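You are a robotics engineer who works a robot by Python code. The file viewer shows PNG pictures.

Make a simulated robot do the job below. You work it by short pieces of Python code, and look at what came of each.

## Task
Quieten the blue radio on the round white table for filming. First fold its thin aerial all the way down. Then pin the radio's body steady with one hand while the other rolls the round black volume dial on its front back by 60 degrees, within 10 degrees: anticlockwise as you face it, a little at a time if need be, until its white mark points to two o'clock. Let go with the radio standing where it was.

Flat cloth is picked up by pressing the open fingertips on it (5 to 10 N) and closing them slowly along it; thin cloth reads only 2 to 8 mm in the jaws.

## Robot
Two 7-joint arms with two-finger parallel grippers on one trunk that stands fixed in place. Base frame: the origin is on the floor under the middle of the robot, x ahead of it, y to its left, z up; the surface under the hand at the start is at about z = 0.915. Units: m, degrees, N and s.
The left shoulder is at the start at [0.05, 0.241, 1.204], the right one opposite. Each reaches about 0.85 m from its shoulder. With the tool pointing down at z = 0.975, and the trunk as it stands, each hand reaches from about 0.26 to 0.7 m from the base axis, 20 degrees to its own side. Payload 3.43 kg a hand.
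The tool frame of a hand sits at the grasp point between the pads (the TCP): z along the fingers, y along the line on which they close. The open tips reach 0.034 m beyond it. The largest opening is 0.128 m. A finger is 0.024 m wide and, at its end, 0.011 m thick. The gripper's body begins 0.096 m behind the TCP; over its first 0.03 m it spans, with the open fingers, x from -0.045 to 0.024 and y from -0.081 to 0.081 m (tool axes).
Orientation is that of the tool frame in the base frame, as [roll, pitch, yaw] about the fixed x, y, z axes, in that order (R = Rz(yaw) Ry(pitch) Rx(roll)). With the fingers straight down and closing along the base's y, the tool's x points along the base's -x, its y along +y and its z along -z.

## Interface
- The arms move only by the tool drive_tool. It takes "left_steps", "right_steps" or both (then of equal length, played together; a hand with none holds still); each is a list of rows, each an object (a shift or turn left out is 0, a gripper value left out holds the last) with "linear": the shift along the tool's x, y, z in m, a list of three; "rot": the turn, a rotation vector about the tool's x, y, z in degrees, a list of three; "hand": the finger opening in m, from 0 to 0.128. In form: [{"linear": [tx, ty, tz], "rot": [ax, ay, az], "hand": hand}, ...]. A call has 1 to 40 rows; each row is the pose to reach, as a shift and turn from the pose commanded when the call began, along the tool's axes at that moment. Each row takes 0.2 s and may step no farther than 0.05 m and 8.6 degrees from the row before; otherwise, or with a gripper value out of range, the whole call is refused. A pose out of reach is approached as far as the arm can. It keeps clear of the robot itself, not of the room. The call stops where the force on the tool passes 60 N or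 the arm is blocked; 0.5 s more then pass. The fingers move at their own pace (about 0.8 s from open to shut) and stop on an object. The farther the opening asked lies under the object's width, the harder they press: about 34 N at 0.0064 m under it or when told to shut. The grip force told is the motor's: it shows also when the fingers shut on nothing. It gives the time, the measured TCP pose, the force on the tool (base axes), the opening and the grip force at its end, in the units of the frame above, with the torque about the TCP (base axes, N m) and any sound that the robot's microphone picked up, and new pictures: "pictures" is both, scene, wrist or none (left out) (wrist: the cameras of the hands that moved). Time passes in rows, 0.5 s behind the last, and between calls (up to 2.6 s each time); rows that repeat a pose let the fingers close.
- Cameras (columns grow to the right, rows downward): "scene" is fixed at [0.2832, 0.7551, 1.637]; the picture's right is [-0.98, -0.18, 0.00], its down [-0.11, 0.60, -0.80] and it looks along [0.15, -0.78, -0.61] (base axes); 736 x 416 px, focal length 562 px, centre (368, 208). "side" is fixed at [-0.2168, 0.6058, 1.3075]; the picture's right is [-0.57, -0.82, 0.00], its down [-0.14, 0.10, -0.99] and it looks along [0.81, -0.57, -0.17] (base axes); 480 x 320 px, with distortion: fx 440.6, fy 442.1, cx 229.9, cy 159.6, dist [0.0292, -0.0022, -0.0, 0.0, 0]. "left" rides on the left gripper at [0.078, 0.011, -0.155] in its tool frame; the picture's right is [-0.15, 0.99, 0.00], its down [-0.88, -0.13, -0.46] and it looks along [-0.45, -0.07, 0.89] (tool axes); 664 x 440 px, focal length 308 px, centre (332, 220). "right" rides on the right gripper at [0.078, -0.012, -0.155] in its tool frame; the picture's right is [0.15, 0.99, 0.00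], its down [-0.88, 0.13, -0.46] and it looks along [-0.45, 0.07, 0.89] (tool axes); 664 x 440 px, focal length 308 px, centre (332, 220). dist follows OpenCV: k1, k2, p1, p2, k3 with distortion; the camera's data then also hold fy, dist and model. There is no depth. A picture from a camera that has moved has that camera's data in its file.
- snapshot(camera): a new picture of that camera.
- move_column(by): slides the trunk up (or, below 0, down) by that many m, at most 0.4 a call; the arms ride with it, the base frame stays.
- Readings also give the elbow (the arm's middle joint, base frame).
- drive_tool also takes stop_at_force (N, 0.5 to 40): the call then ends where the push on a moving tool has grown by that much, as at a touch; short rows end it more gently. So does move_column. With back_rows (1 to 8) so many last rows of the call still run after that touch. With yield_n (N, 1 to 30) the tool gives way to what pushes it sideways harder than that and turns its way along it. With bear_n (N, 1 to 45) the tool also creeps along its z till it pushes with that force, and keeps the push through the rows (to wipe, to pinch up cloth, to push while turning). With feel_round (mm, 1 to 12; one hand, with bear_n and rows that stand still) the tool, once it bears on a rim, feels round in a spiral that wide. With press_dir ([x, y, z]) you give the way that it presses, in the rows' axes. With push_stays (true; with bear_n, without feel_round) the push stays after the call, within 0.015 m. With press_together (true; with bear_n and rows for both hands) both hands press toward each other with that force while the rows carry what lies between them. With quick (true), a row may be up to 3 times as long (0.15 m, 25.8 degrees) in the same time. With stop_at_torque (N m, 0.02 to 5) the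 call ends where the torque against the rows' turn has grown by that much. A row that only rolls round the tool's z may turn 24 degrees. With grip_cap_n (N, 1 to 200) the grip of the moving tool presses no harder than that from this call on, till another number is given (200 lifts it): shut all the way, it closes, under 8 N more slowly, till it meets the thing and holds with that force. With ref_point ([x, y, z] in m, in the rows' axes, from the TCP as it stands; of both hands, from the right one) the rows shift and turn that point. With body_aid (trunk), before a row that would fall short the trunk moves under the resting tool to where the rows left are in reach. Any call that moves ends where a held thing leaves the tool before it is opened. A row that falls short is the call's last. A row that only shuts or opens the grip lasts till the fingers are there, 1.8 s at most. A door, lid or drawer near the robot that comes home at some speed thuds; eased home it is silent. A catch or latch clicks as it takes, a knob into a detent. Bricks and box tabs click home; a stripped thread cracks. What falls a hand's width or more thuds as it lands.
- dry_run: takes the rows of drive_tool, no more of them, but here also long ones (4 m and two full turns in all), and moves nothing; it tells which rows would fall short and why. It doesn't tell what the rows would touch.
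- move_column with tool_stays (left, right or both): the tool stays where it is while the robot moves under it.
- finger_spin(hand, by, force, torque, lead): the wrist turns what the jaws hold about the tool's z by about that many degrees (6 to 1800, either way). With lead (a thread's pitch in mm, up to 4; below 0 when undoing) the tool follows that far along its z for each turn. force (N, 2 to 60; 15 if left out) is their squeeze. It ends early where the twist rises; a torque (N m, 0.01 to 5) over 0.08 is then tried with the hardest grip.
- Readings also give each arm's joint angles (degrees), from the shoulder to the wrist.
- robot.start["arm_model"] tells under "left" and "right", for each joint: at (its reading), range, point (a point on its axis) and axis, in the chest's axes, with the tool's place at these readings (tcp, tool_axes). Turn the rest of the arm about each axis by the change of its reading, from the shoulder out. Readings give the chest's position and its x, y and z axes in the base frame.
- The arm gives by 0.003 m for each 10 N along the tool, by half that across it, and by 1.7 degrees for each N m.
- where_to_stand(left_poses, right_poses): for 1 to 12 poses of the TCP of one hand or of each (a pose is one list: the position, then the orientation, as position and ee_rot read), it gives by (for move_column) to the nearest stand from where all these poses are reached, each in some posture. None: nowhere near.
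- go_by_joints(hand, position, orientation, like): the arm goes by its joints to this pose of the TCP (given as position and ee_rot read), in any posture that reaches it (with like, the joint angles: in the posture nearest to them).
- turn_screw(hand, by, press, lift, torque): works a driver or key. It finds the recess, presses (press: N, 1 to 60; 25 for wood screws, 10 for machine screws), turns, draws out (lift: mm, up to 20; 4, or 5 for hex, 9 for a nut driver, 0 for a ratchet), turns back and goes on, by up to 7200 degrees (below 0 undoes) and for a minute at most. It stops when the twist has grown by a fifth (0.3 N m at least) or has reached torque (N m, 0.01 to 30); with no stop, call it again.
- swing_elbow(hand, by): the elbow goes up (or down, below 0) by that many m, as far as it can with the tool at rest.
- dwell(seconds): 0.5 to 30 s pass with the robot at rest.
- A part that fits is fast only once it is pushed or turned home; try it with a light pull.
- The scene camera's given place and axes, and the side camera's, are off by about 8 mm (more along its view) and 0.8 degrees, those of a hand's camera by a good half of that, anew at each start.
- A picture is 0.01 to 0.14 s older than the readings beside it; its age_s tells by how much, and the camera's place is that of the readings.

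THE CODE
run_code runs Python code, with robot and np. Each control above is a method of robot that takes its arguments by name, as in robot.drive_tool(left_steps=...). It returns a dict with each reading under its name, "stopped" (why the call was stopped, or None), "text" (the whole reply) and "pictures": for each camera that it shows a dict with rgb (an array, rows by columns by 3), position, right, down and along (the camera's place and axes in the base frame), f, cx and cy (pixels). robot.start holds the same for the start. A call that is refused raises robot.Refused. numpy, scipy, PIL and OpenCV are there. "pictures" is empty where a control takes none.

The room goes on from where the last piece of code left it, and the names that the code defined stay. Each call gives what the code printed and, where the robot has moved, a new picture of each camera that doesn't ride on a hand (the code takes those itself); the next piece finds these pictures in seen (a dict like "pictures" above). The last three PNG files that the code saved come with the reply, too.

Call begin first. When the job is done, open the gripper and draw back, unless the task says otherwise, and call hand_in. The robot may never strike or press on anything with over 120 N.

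Request:
begin()

```text
The code runs in /workdir/runs/start0.
clock: 0.0
left_position: [0.4125, 0.3009, 1.2716]
left_ee_rot: [180.0, 0.0, 179.9]
left_wrist_force: [-0.7, -0.4, 0.3]
left_torque: [-0.02, -0.01, 0.01]
left_gripper_width: 0.1279
left_finger_force: 0.0
left_joint angles: [-25.1, 137.6, 50.9, 84.7, -47.9, 105.5, -148.2]
left_elbow: [0.1642, 0.4402, 1.4141]
right_position: [0.3705, -0.0265, 1.2709]
right_ee_rot: [180.0, 0.0, -180.0]
right_wrist_force: [-0.8, 0.4, 0.3]
right_torque: [0.02, 0.04, -0.01]
right_gripper_width: 0.1281
right_finger_force: 0.0
right_joint angles: [125.4, 12.8, -78.6, 80.4, -56.6, 112.1, -102.1]
right_elbow: [0.2958, -0.2898, 1.385]
trunk travel left (down, up): [-0.375, 0.026]
chest position: [-0.0008, 0.0, 1.2035]
chest axes: [[1.0, 0.0, 0.0], [0.0, 1.0, 0.0], [0.0, 0.0, 1.0]]
at 0 s; pictures: scene, side
```

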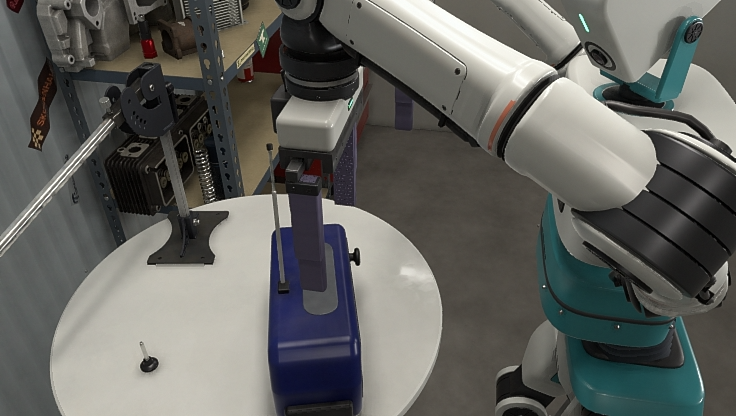

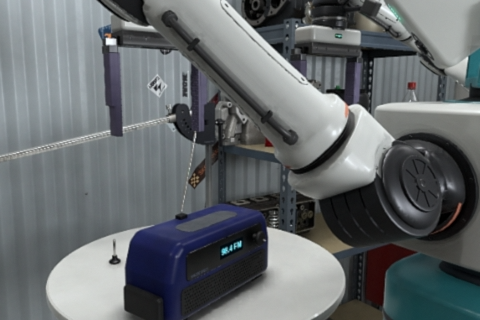

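```python
from PIL import Image
import cv2
print(robot.start.keys())
print(robot.start['arm_model'])
def save(p,name,scale=1,crop=None):
    im=Image.fromarray(p['rgb'])
    if crop: im=im.crop(crop)
    if scale!=1: im=im.resize((int(im.width*scale),int(im.height*scale)),Image.LANCZOS)
    im.save(name)
P={}
for c in ['left','right','scene','side']:
    r=robot.snapshot(camera=c)
    P[c]=r['pictures'][c]
    print(c,{k:v for k,v in P[c].items() if k!='rgb'})
save(P['left'],'l.png',2);save(P['right'],'r.png',2);save(P['side'],'s.png',3)
```

```text
dict_keys(['stopped', 'text', 'clock', 'left_position', 'left_ee_rot', 'left_wrist_force', 'left_torque', 'left_gripper_width', 'left_finger_force', 'left_joint angles', 'left_elbow', 'right_position', 'right_ee_rot', 'right_wrist_force', 'right_torque', 'right_gripper_width', 'right_finger_force', 'right_joint angles', 'right_elbow', 'trunk travel left (down, up)', 'chest position', 'chest axes', 'pictures', 'arm_model'])
{'left': {'at': [-25.12, 137.59, 50.87, 84.7, -47.88, 105.45, -148.18], 'range': [[-66.0, 170.0], [-23.0, 147.0], [-147.0, 147.0], [2.0, 144.0], [-164.0, 164.0], [-115.0, 115.0], [-172.0, 172.0]], 'point': [[0.05, 0.1768, 0.0], [0.05, 0.2412, 0.0], [0.0791, 0.3039, 0.0622], [0.163, 0.4388, 0.2113], [0.2464, 0.4045, 0.2499], [0.4135, 0.3009, 0.3043], [0.4136, 0.3009, 0.2493]], 'axis': [[0.0, -1.0, 0.0], [0.9054, 0.0, -0.4245], [-0.3134, -0.6745, -0.6685], [0.5216, 0.4659, -0.7147], [-0.8191, 0.5079, -0.2667], [0.5269, 0.8499, 0.0003], [-0.0004, -0.0001, 1.0]], 'slides': [False, False, False, False, False, False, False], 'tcp': [0.4136, 0.3009, 0.0683], 'tool_axes': [[-1.0, -0.0004, -0.0004], [-0.0004, 1.0, 0.0001], [0.0004, 0.0001, -1.0]]}, 'right': {'at': [125.42, 12.83, -78.61, 80.39, -56.64, 112.12, -102.14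], 'range': [[-66.0, 170.0], [-23.0, 147.0], [-147.0, 147.0], [2.0, 144.0], [-164.0, 164.0], [-115.0, 115.0], [-172.0, 172.0]], 'point': [[0.05, -0.1767, 0.0], [0.05, -0.2411, 0.0], [0.1239, -0.2618, 0.0526], [0.2976, -0.2909, 0.1809], [0.3317, -0.2115, 0.2273], [0.3714, -0.0268, 0.3043], [0.3714, -0.0268, 0.2493]], 'axis': [[0.0, -1.0, 0.0], [0.5796, 0.0, -0.8149], [0.7945, -0.2221, 0.5651], [-0.6039, -0.1925, 0.7734], [0.1947, 0.9054, 0.3773], [-0.9776, 0.2102, -0.0001], [0.0003, 0.0008, -1.0]], 'slides': [False, False, False, False, False, False, False], 'tcp': [0.3715, -0.0266, 0.0683], 'tool_axes': [[-1.0, 0.0, -0.0003], [0.0, 1.0, 0.0008], [0.0003, 0.0008, -1.0]]}}
left {'position': array([0.3364, 0.3119, 1.4281]), 'right': array([1.462e-01, 9.893e-01, 3.000e-04]), 'down': array([ 0.8793, -0.1301,  0.4583]), 'along': array([ 0.4534, -0.0667, -0.8888]), 'f': 307.7, 'cx': 332.0, 'cy': 220.0, 'age_s': 0.033}
right {'position': array([ 0.2937, -0.0394,  1.4288]), 'right': array([-0.1471,  0.9891,  0.0012]), 'down': array([0.8802, 0.1304, 0.4563]), 'along': array([ 0.4511,  0.0682, -0.8898]), 'f': 307.7, 'cx': 332.0, 'cy': 220.0, 'age_s': 0.052}
scene {'position': array([0.2832, 0.7551, 1.637 ]), 'right': array([-0.9832, -0.1827,  0.    ]), 'down': array([-0.1106,  0.5955, -0.7957]), 'along': array([ 0.1454, -0.7823, -0.6057]), 'f': 562.0, 'cx': 368.0, 'cy': 208.0, 'age_s': 0.022}
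side {'position': array([-0.2168,  0.6058,  1.3075]), 'right': array([-0.5746, -0.8185,  0.    ]), 'down': array([-0.1363,  0.0957, -0.986 ]), 'along': array([ 0.807 , -0.5665, -0.1666]), 'f': 440.6, 'cx': 229.9, 'cy': 159.6, 'fy': 442.1, 'dist': array([ 0.0292, -0.0022, -0.    ,  0.    ,  0.    ]), 'model': 'radial', 'age_s': 0.045}
at 0 s; pictures: l.png, r.png, s.png
```

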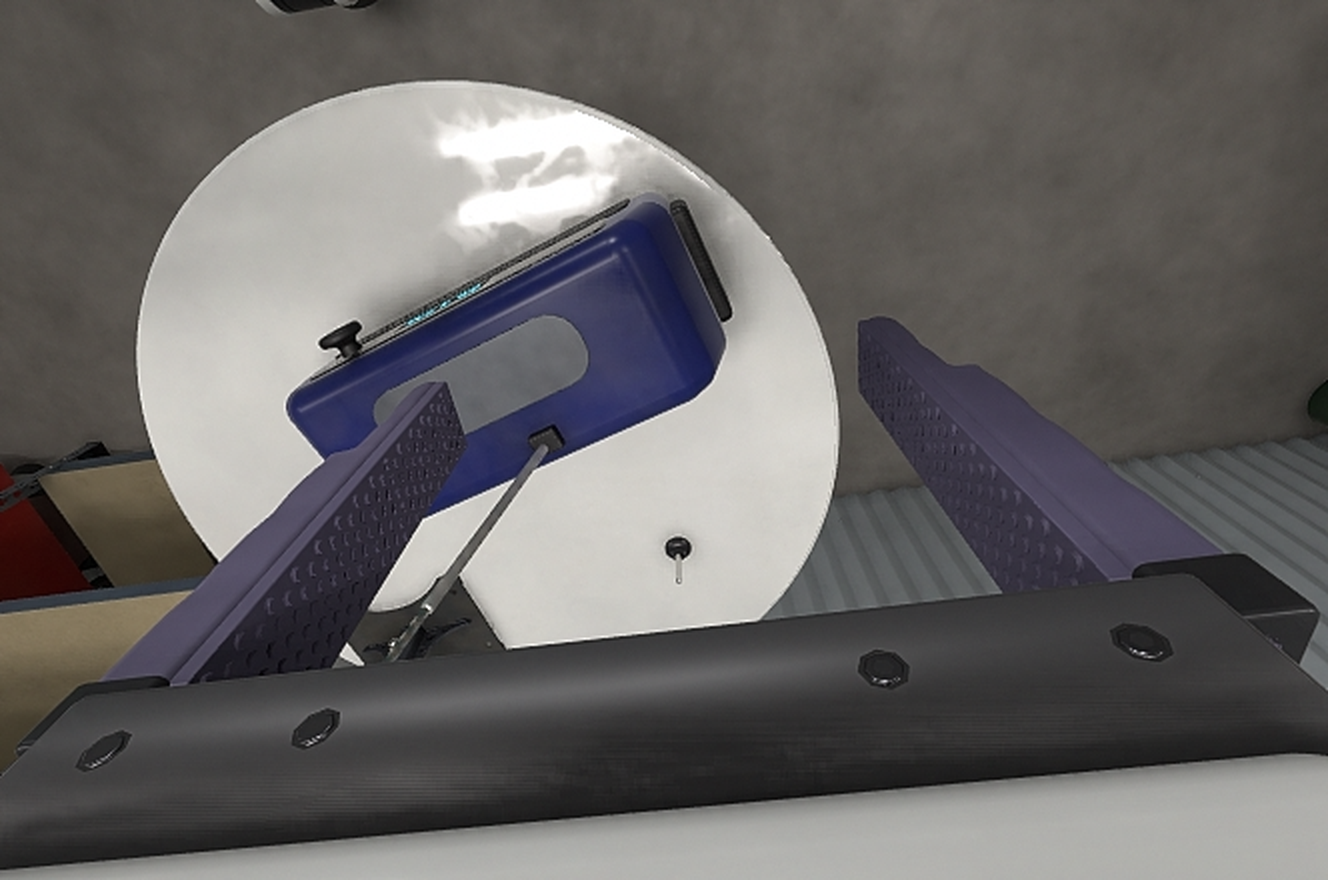

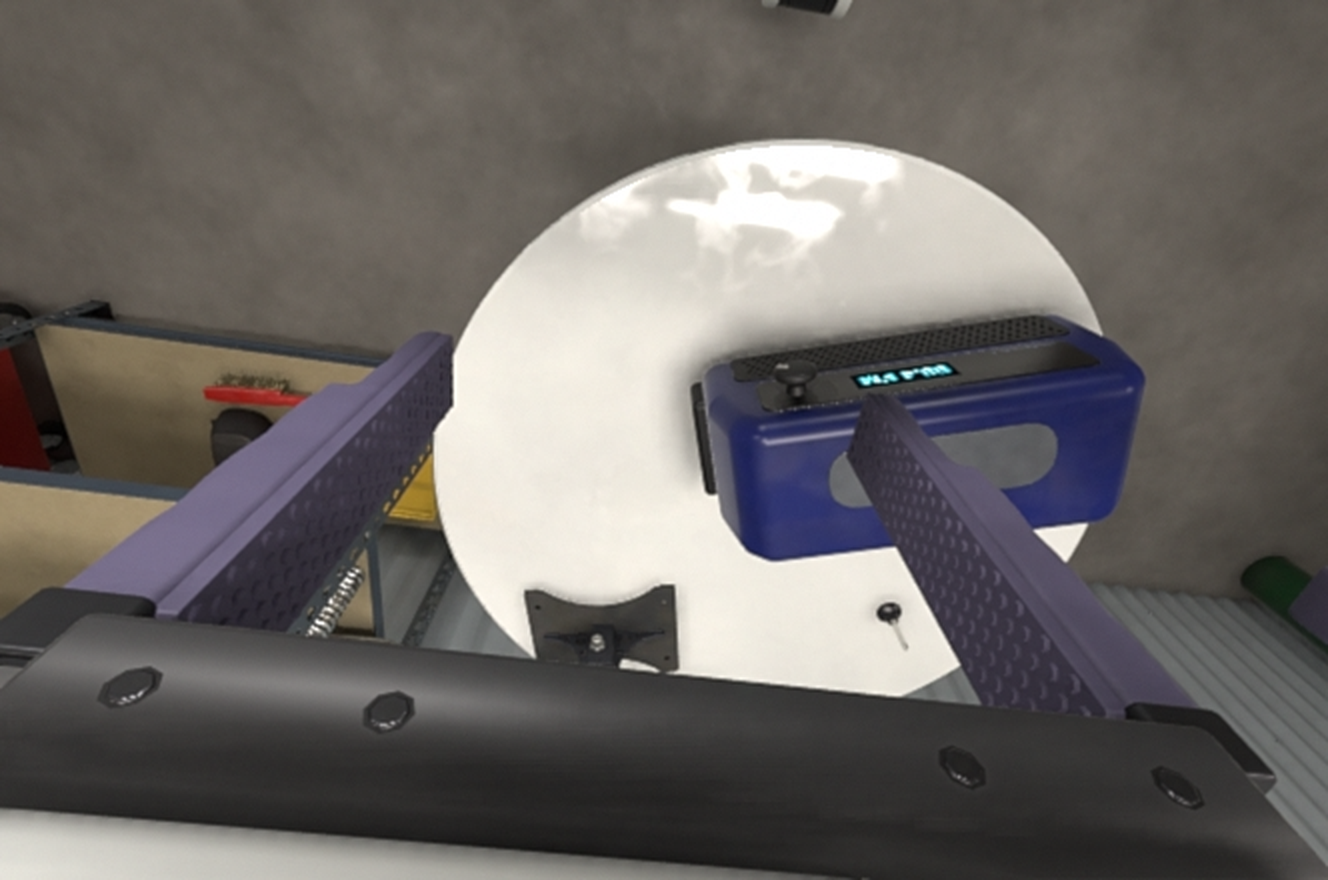

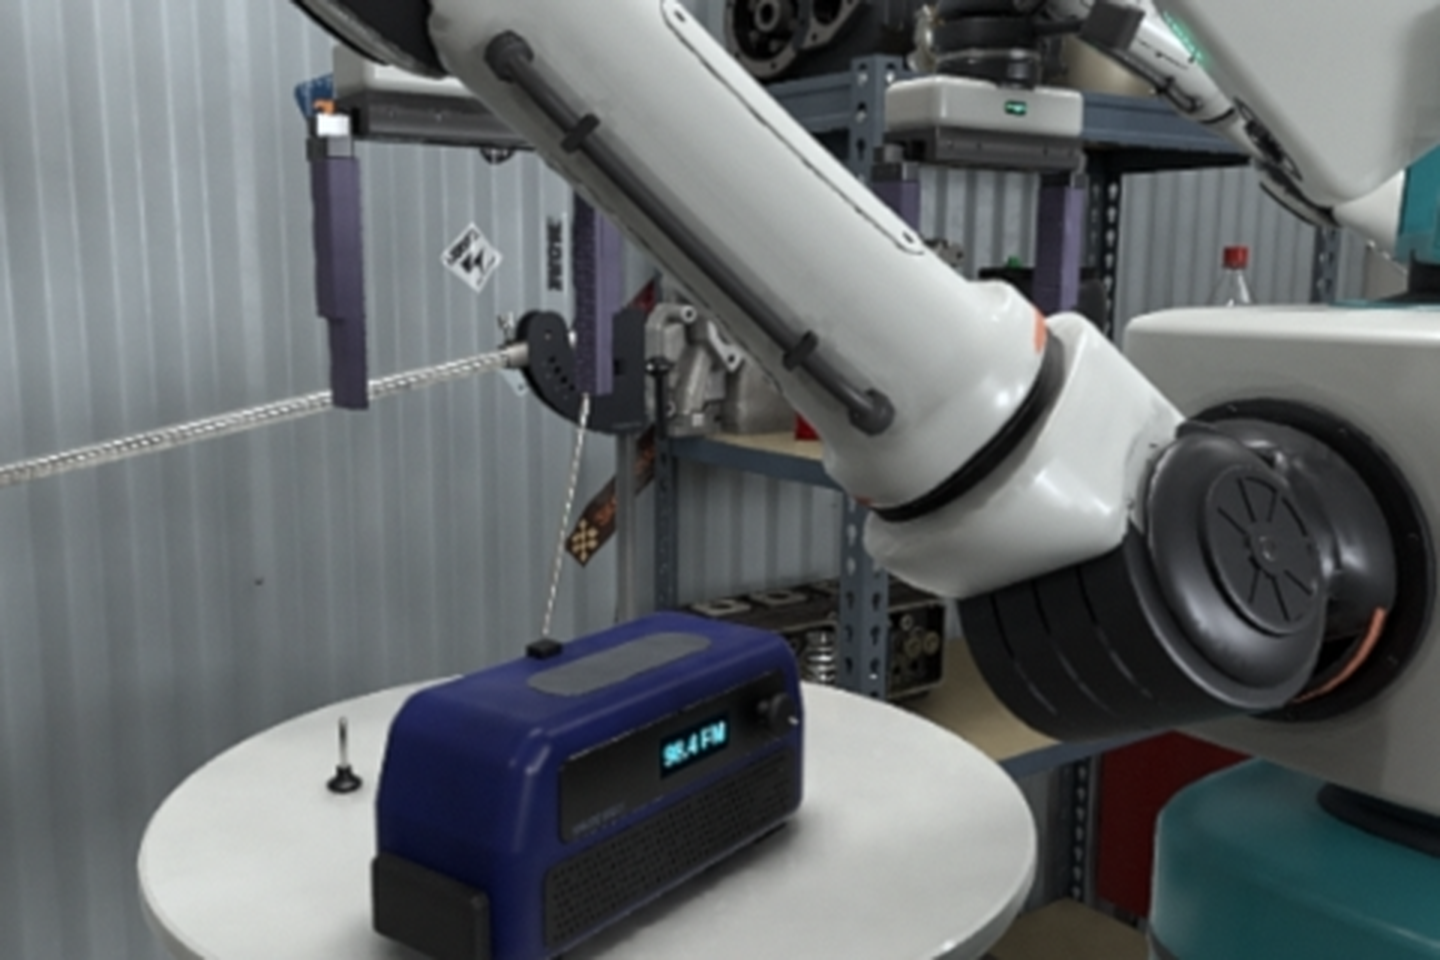

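```python
from scipy.spatial.transform import Rotation as Rot
np.set_printoptions(precision=4,suppress=True)
def ray(p,u,v):
    fx=p['f'];fy=p.get('fy',fx)
    x=(u-p['cx'])/fx;y=(v-p['cy'])/fy
    if 'dist' in p:
        K=np.array([[fx,0,p['cx']],[0,fy,p['cy']],[0,0,1]])
        x,y=cv2.undistortPoints(np.array([[[u,v]]],float),K,np.array(p['dist']))[0,0]
    d=np.array(p['along'])+x*np.array(p['right'])+y*np.array(p['down'])
    return np.array(p['position']),d/np.linalg.norm(d)
def proj(p,X):
    d=np.array(X)-p['position'];z=d@p['along'];x=d@p['right']/z;y=d@p['down']/z
    if 'dist' in p:
        r2=x*x+y*y;k=1+p['dist'][0]*r2+p['dist'][1]*r2*r2;x*=k;y*=k
    return np.array([p['cx']+p['f']*x,p['cy']+p.get('fy',p['f'])*y])
def tri(obs,verbose=True):
    A=np.zeros((3,3));b=np.zeros(3)
    for p,u,v in obs:
        o,d=ray(p,u,v);M=np.eye(3)-np.outer(d,d);A+=M;b+=M@o
    X=np.linalg.solve(A,b)
    if verbose: print(X,'res',[np.round(proj(p,X)-[u,v],1).tolist() for p,u,v in obs])
    return X
def onz(p,u,v,z):
    o,d=ray(p,u,v);return o+d*(z-o[2])/d[2]
def zoom(p,name,box,s):
    from PIL import ImageDraw
    im=Image.fromarray(p['rgb']).crop(box);im=im.resize((im.width*s,im.height*s),Image.BICUBIC)
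    d=ImageDraw.Draw(im)
    step=10 if s>=6 else 20
    for u in range((box[0]//step+1)*step,box[2],step):
        x=(u-box[0]+.5)*s;d.line([(x,0),(x,8)],fill='yellow');d.text((x-8,10),str(u),fill='red')
    for v in range((box[1]//step+1)*step,box[3],step):
        y=(v-box[1]+.5)*s;d.line([(0,y),(8,y)],fill='yellow');d.text((10,y-5),str(v),fill='red')
    im.save(name)
zoom(P['scene'],'a.png',(220,120,420,416),4)
zoom(P['left'],'b.png',(130,80,390,340),4)
zoom(P['right'],'c.png',(330,140,590,340),5)
```

```text
at 0 s; pictures: a.png, b.png, c.png
```

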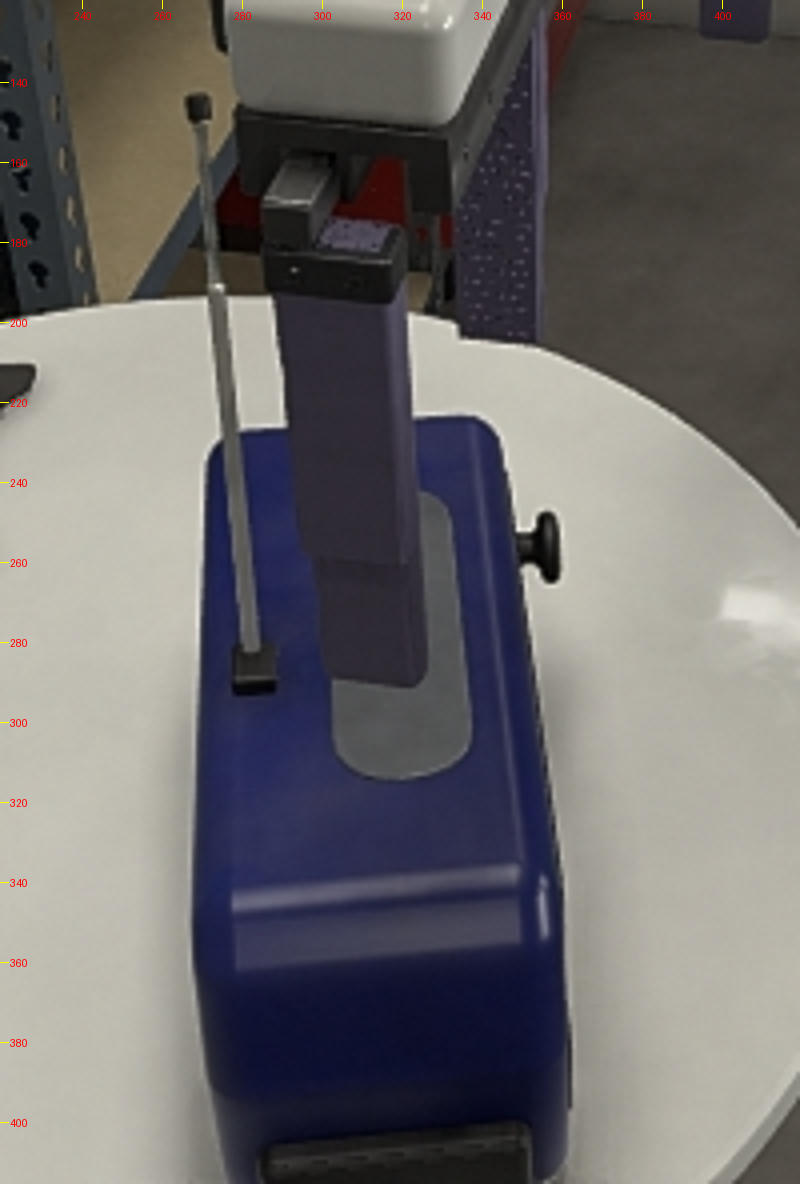

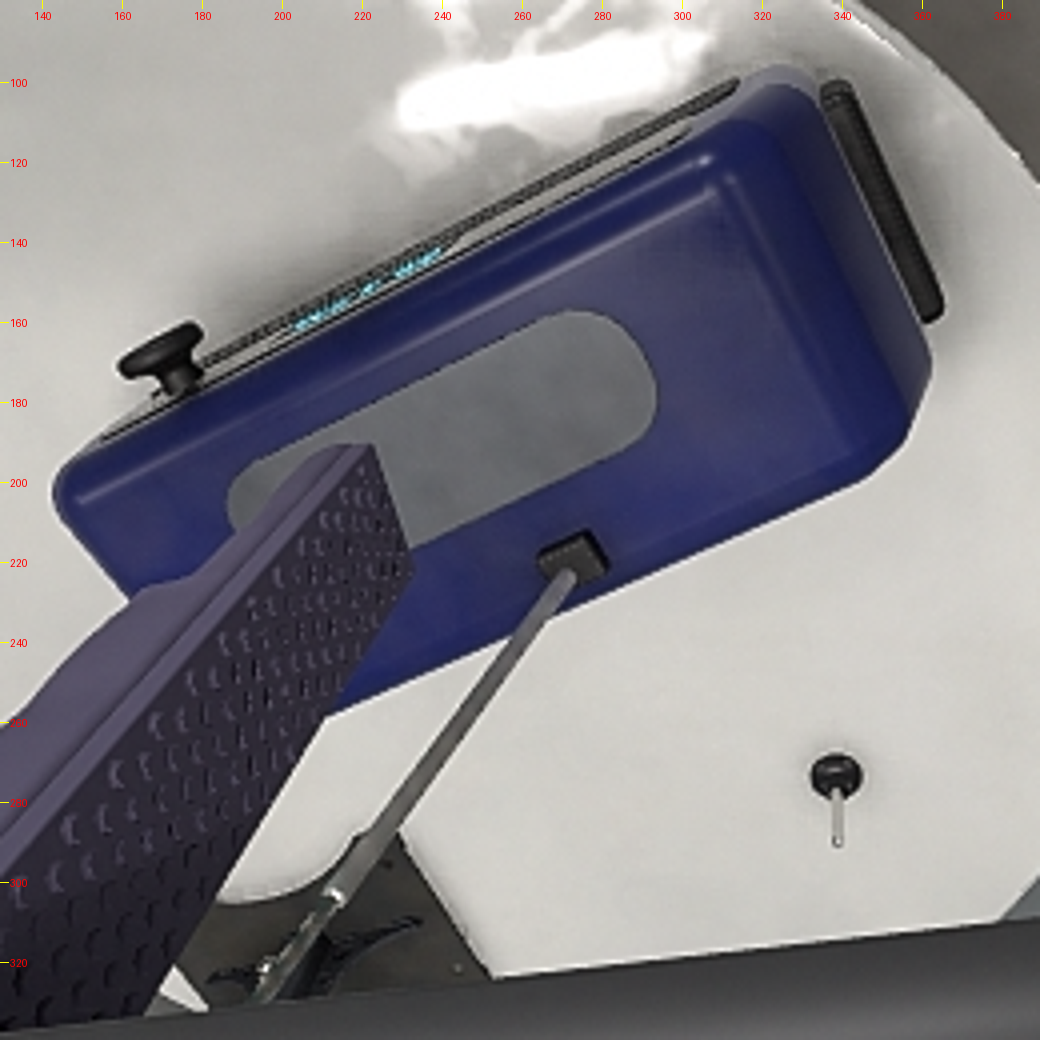

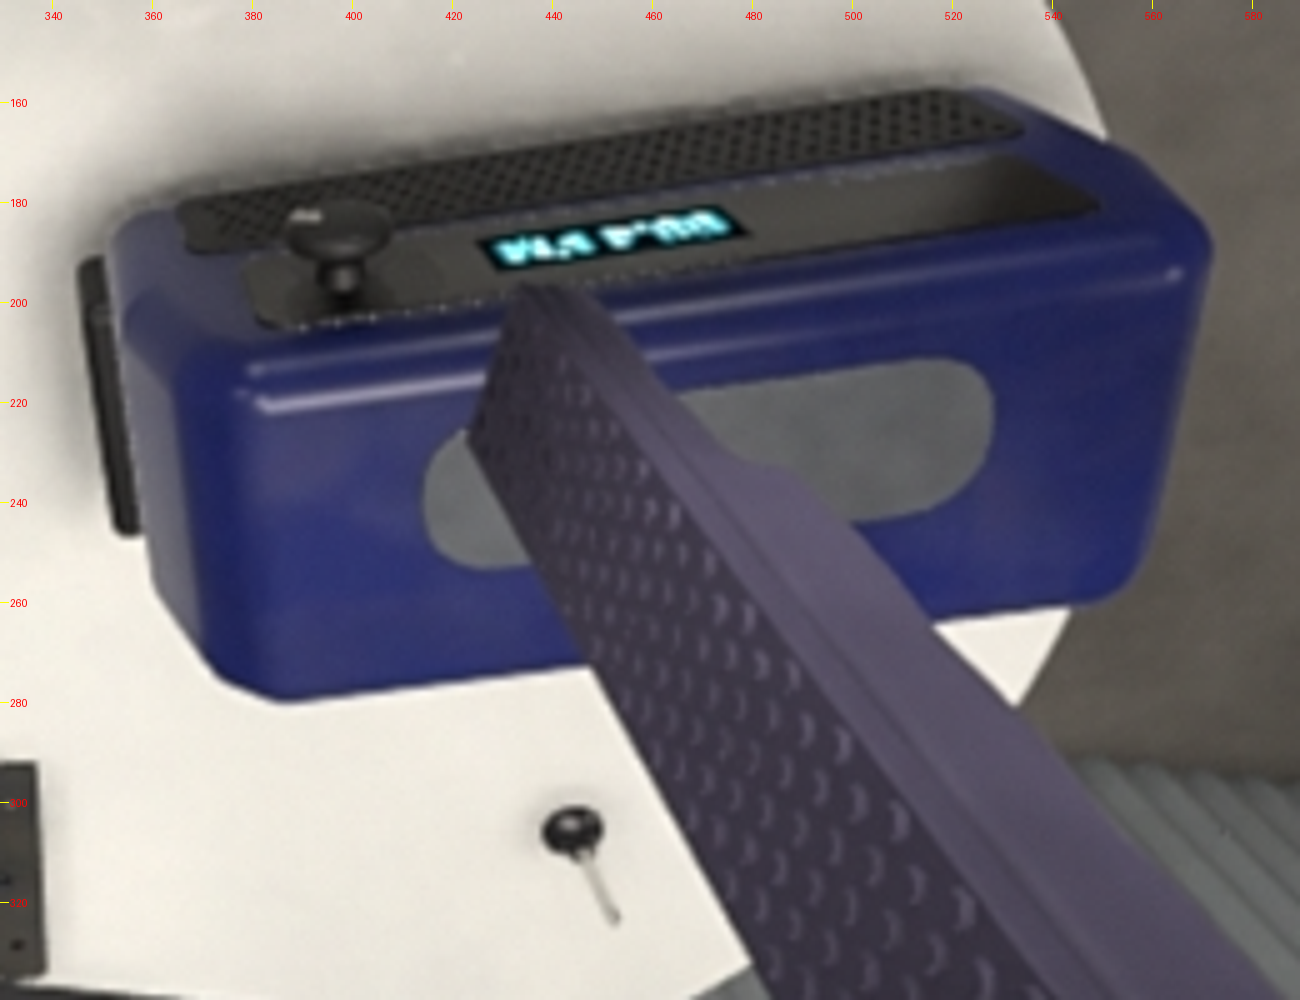

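```python
L,R_,S,D=P['left'],P['right'],P['scene'],P['side']
print('hinge block');tri([(L,272.5,219),(S,283,285),(D,181,216)])
print('dial face');tri([(L,169,165),(R_,397,185),(S,358,256),(D,261,238)])
print('foot');tri([(L,338.5,273),(R_,444,305.5),(S,149,364),(D,114.5,260)])
print('foot tip');tri([(L,339,290),(R_,452.5,323),(S,141.5,343),(D,114,239.5)])
print('aerial step');tri([(L,213,303.5),(S,273.8,192)])
print('display');tri([(L,221,152),(R_,452,187),(D,231.5,248.5)])
print('gray L end');tri([(L,291,169),(R_,528,224),(S,320,314),(D,178,229)])
print('gray R end');tri([(L,187,211),(R_,414,240),(D,233,212)])
zoom(P['side'],'a.png',(100,100,300,320),5)
zoom(P['scene'],'b.png',(0,40,260,290),4)
```

```text
hinge block
[0.5114 0.2076 1.0574] res [[2.0, -0.8], [-1.0, -1.0], [1.2, 0.1]]
dial face
[0.4303 0.0747 1.0117] res [[4.3, -0.6], [-0.6, -3.5], [-2.3, -2.1], [0.7, -1.0]]
foot
[0.7233 0.2715 0.9124] res [[1.5, -0.2], [-0.8, -2.0], [-0.6, -3.0], [-0.9, -0.0]]
foot tip
[0.7233 0.2714 0.9629] res [[1.5, -1.2], [-1.4, -2.3], [-1.0, -3.1], [-1.2, -0.7]]
aerial step
[0.5252 0.1671 1.1948] res [[1.3, -4.3], [-1.9, -2.5]]
display
[0.424  0.1515 1.0115] res [[4.2, -0.0], [-2.5, -2.3], [0.3, -2.4]]
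gray L end
[0.4459 0.2502 1.0587] res [[4.6, -1.3], [-1.8, -1.9], [-1.5, -2.6], [1.0, -0.6]]
gray R end
[0.4875 0.1018 1.0594] res [[5.6, 2.4], [-2.0, -5.2], [0.7, -2.8]]
at 0 s; pictures: a.png, b.png
```

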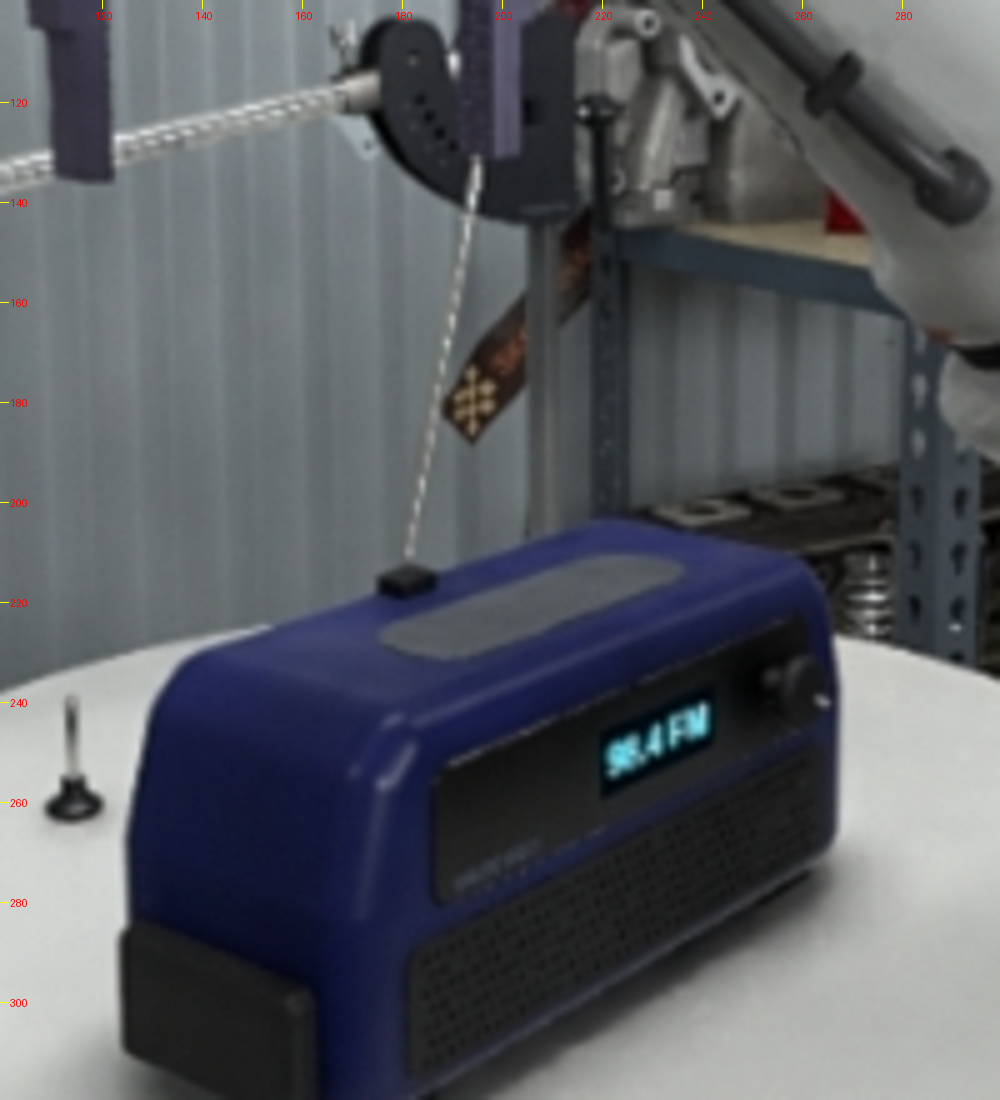

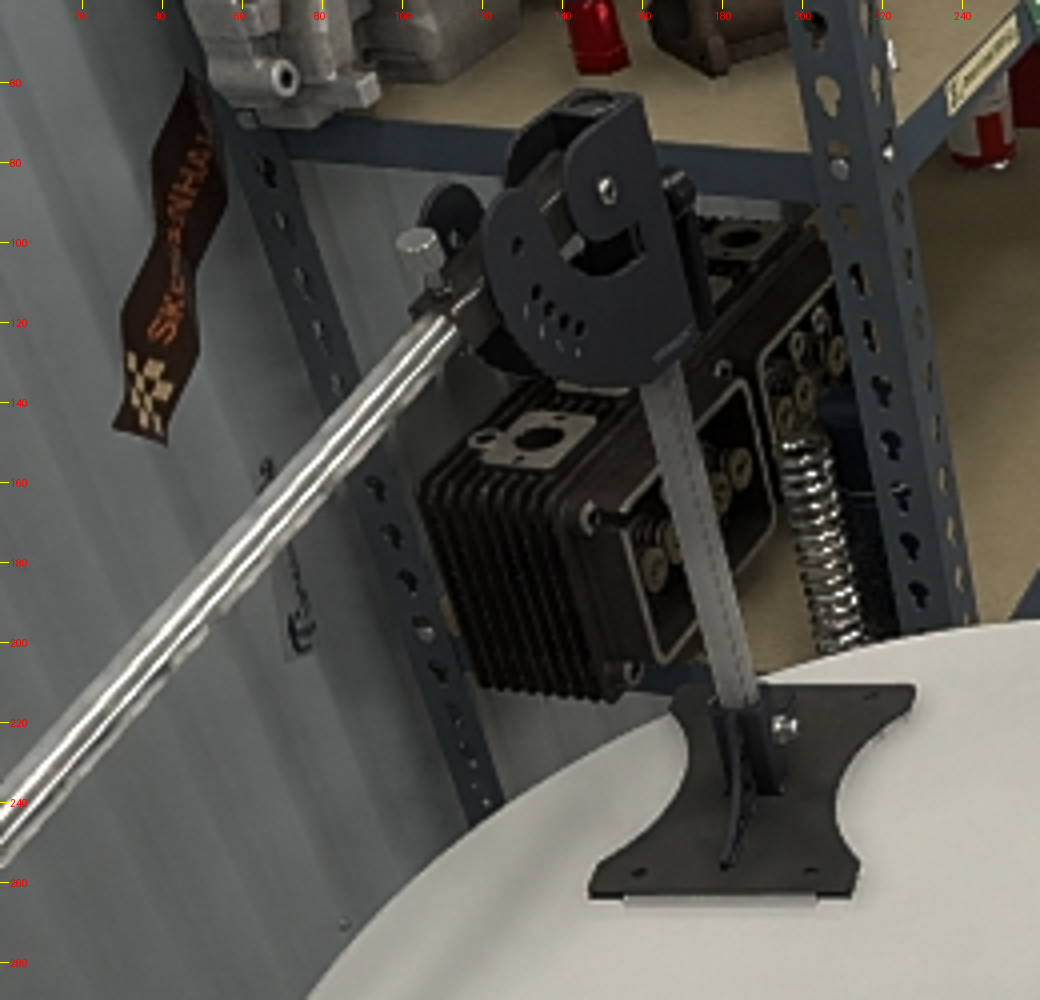

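```python
ST=dict(robot.start)
def upd(r):
    for k,v in r.items():
        if k not in('pictures','text'): ST[k]=v
    return r
def pose(h):
    return np.array(ST[h+'_position'],float),Rot.from_euler('xyz',ST[h+'_ee_rot'],degrees=True).as_matrix()
def eul(R): return Rot.from_matrix(R).as_euler('xyz',degrees=True)
def frame(z,x):
    z=np.array(z,float);z/=np.linalg.norm(z);x=np.array(x,float);x=x-z*(x@z);x/=np.linalg.norm(x)
    return np.column_stack([x,np.cross(z,x),z])
def rows_to(h,wps,step=0.03,astep=6,grip=None,start=None):
    p0,R0=start if start is not None else pose(h)
    rows=[];pp,Rp=p0,R0
    for p,R in wps:
        p=np.array(p,float)
        if R is None:R=Rp
        rv=Rot.from_matrix(Rp.T@R).as_rotvec()
        n=max(1,int(np.ceil(np.linalg.norm(p-pp)/step-1e-6)),int(np.ceil(np.degrees(np.linalg.norm(rv))/astep-1e-6)))
        for i in range(1,n+1):
            pi=pp+(p-pp)*i/n;Ri=Rp@Rot.from_rotvec(rv*i/n).as_matrix()
            row={'linear':(R0.T@(pi-p0)).tolist(),'rot':Rot.from_matrix(R0.T@Ri).as_rotvec(degrees=True).tolist()}
            if grip is not None: row['hand']=grip
            rows.append(row)
        pp,Rp=p,R
    return rows
def brief(r,h):
    print('stop:',r.get('stopped'),'| pos',r[h+'_position'],'rot',r[h+'_ee_rot'],'F',r[h+'_wrist_force'],'T',r[h+'_torque'],'w',r[h+'_gripper_width'],'gf',r[h+'_finger_force'],'\n  q',r[h+'_joint angles'],'elbow',r[h+'_elbow'])
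def go(h,wps,step=0.03,astep=6,grip=None,full=False,**kw):
    rows=rows_to(h,wps,step,astep,grip)
    r=upd(robot.drive_tool(**{h+'_steps':rows},**kw))
    if full: print(r['text'])
    else: brief(r,h)
    return r
def dry(h,wps,step=0.04,astep=8):
    r=robot.dry_run(**{h+'_steps':rows_to(h,wps,step,astep)});print(r['text']);return r
def snap(c): return robot.snapshot(camera=c)['pictures'][c]
yaw=np.radians(15.7)
N=np.array([np.cos(yaw),np.sin(yaw),0]);U=np.array([-np.sin(yaw),np.cos(yaw),0]);Z=np.array([0,0,1.])
dial=np.array([0.432,0.075,1.012])
def rotax(a,deg): return Rot.from_rotvec(np.array(a)/np.linalg.norm(a)*np.radians(deg)).as_matrix()
for tilt in [0,20,40,60,80]:
  for name,xx in [('camup',Z+N),('camdown',-Z-N)]:
    z=N*np.cos(np.radians(tilt))-Z*np.sin(np.radians(tilt))
    R=frame(z,xx)
    ps=[list(dial-0.025*z)+list(eul(rotax(N,a)@R)) for a in (30,0,-30)]
    ps=[list(dial-0.025*rotax(N,a)@z)+list(eul(rotax(N,a)@R)) for a in (30,0,-30)]
    r=robot.where_to_stand(right_poses=[[float(x) for x in p] for p in ps])
    print(tilt,name,r['text'])
```

```text
solution.py:74: UserWarning: Gimbal lock detected. Setting third angle to zero since it is not possible to uniquely determine all angles.
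0 camup by: 0.0
0 camdown by: -0.1
20 camup by: 0.0
20 camdown by: 0.0
40 camup by: 0.0
40 camdown by: 0.0
60 camup by: 0.0
60 camdown by: 0.0
80 camup by: None
80 camdown by: None
at 0 s; pictures: scene, side
```

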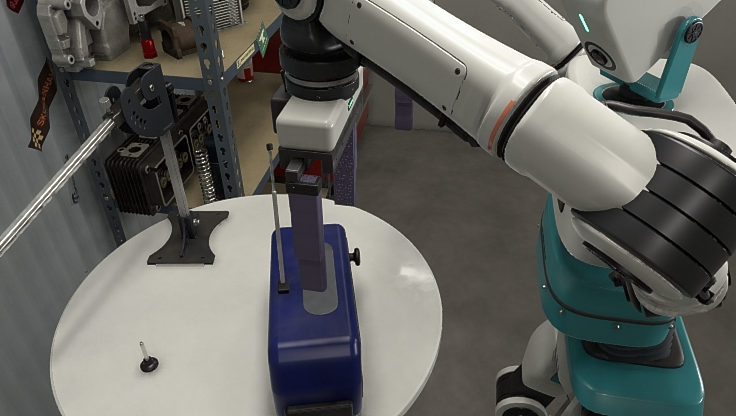

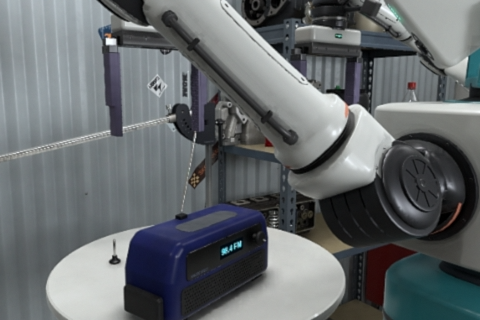

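```python
def down(t=0,yw=0):
    return rotax(Z,yw)@frame([np.sin(np.radians(t)),0,-np.cos(np.radians(t))],[-np.cos(np.radians(t)),0,-np.sin(np.radians(t))])
dry('left',[([0.42,0.33,1.29],down(25,-20))])
dry('right',[([0.44,-0.03,1.27],down(25,30))])
```

```text
every row is in reach
every row is in reach
at 0 s; pictures: scene, side
```

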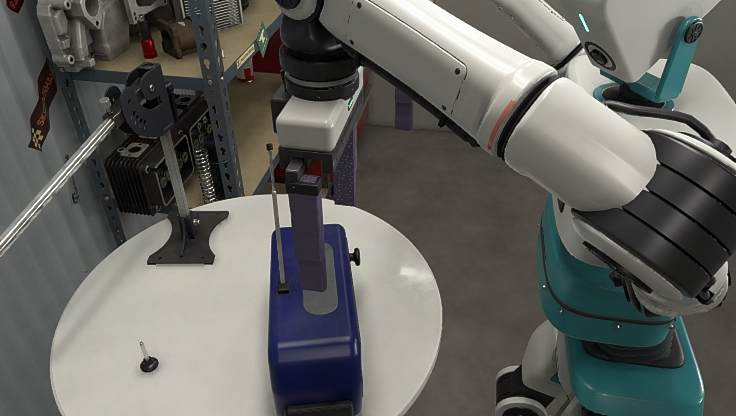

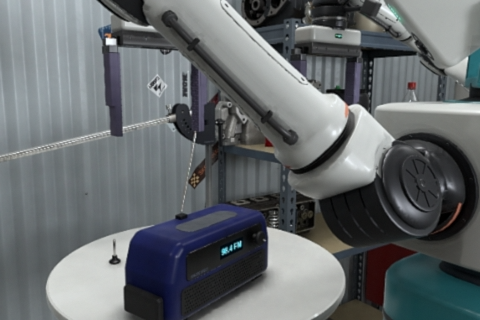

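```python
go('left',[([0.42,0.33,1.29],down(25,-20))])
go('right',[([0.44,-0.03,1.27],down(25,30))])
L2=snap('left');R2=snap('right')
save(L2,'l.png',2);save(R2,'r.png',2)
```

```text
stop: None | pos [0.4216, 0.3301, 1.2911] rot [179.9, 25.3, 160.3] F [0.8, 0.6, -0.3] T [0.0, 0.05, 0.02] w 0.1279 gf 0.1 
  q [-15.9, 118.5, 55.1, 99.2, -59.8, 92.7, -165.3] elbow [0.1089, 0.5042, 1.3566]
stop: None | pos [0.4408, -0.0297, 1.2708] rot [-179.7, 24.7, -149.6] F [0.1, -0.1, -0.8] T [-0.01, 0.01, 0.0] w 0.1281 gf 0.0 
  q [125.2, 24.1, -80.3, 94.0, -72.9, 92.5, -134.9] elbow [0.2833, -0.3477, 1.3722]
at 4 s; pictures: scene, side, l.png, r.png
```

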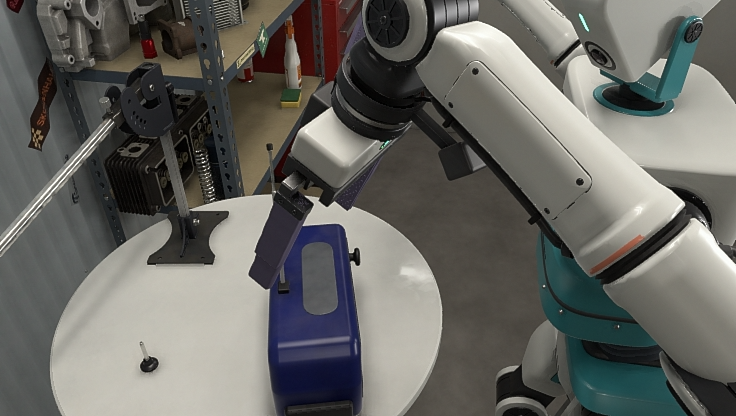

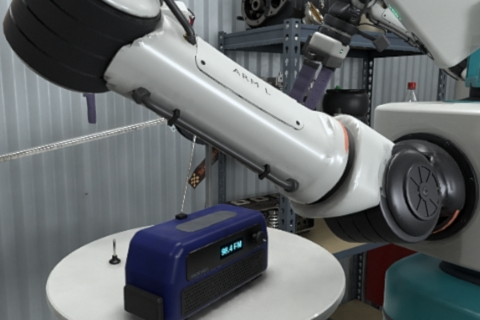

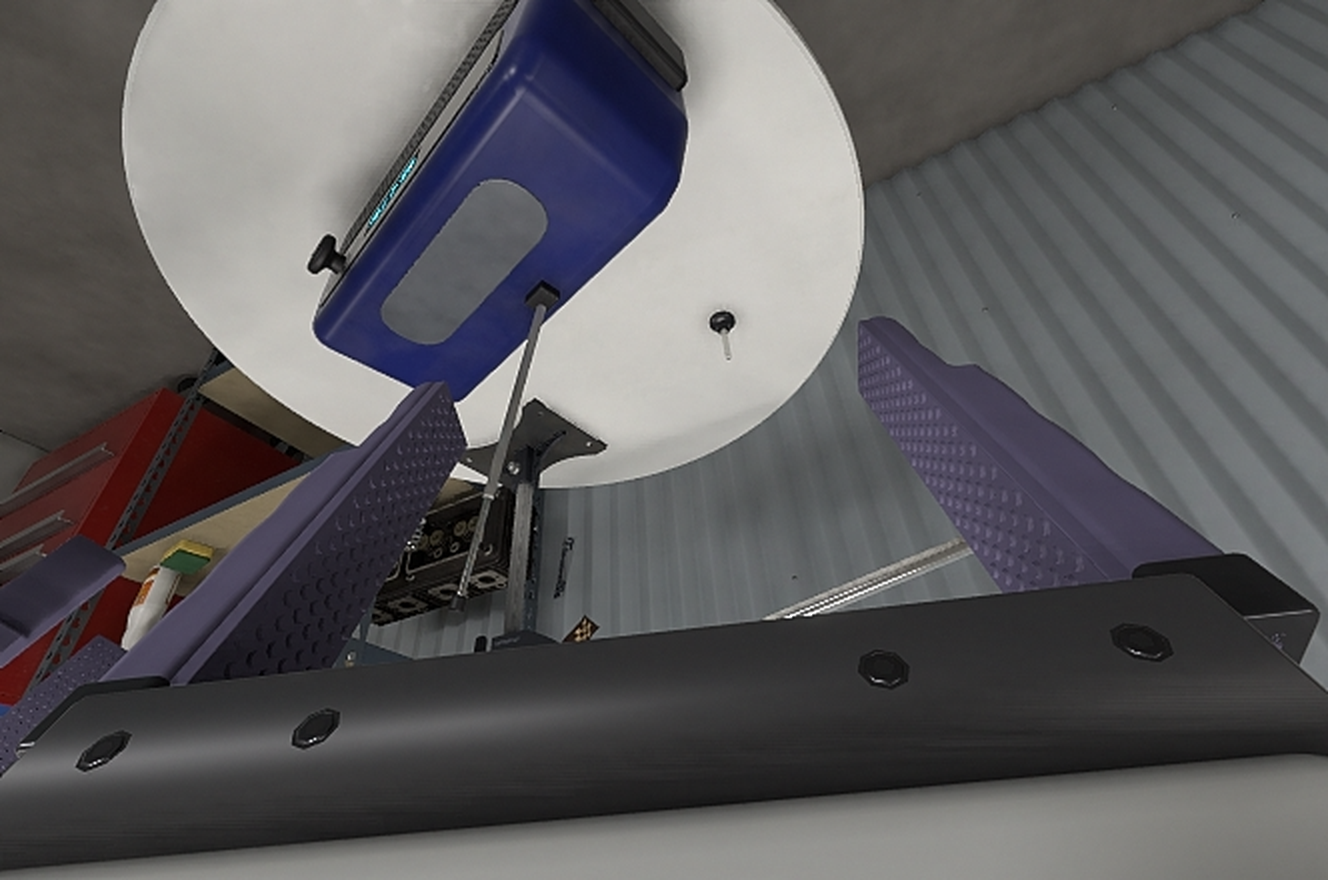

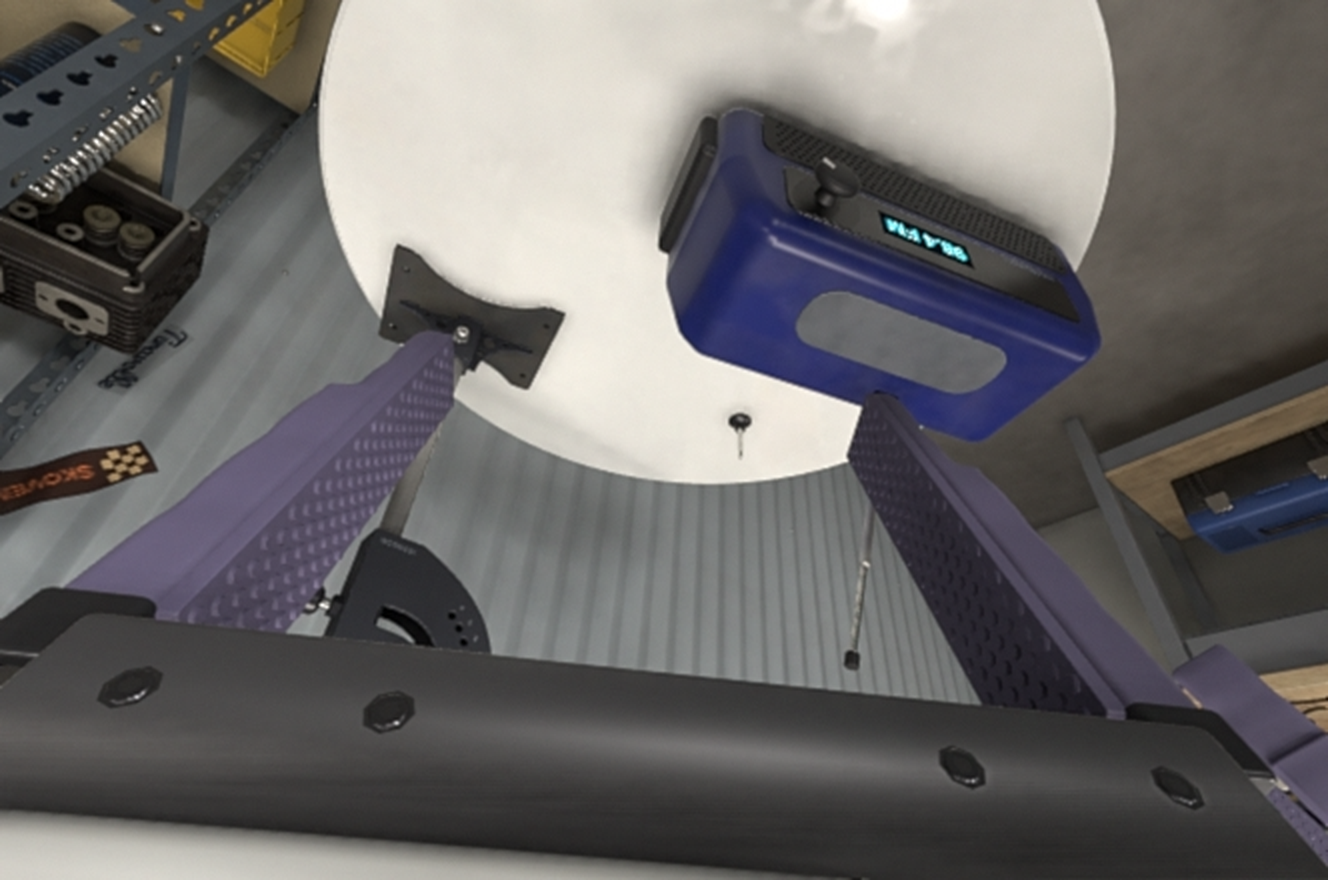

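```python
zoom(L2,'a.png',(140,60,380,320),4)
zoom(R2,'b.png',(320,40,560,340),4)
S2=seen['scene']
zoom(S2,'c.png',(240,130,390,330),5)
```

```text
at 4 s; pictures: a.png, b.png, c.png
```

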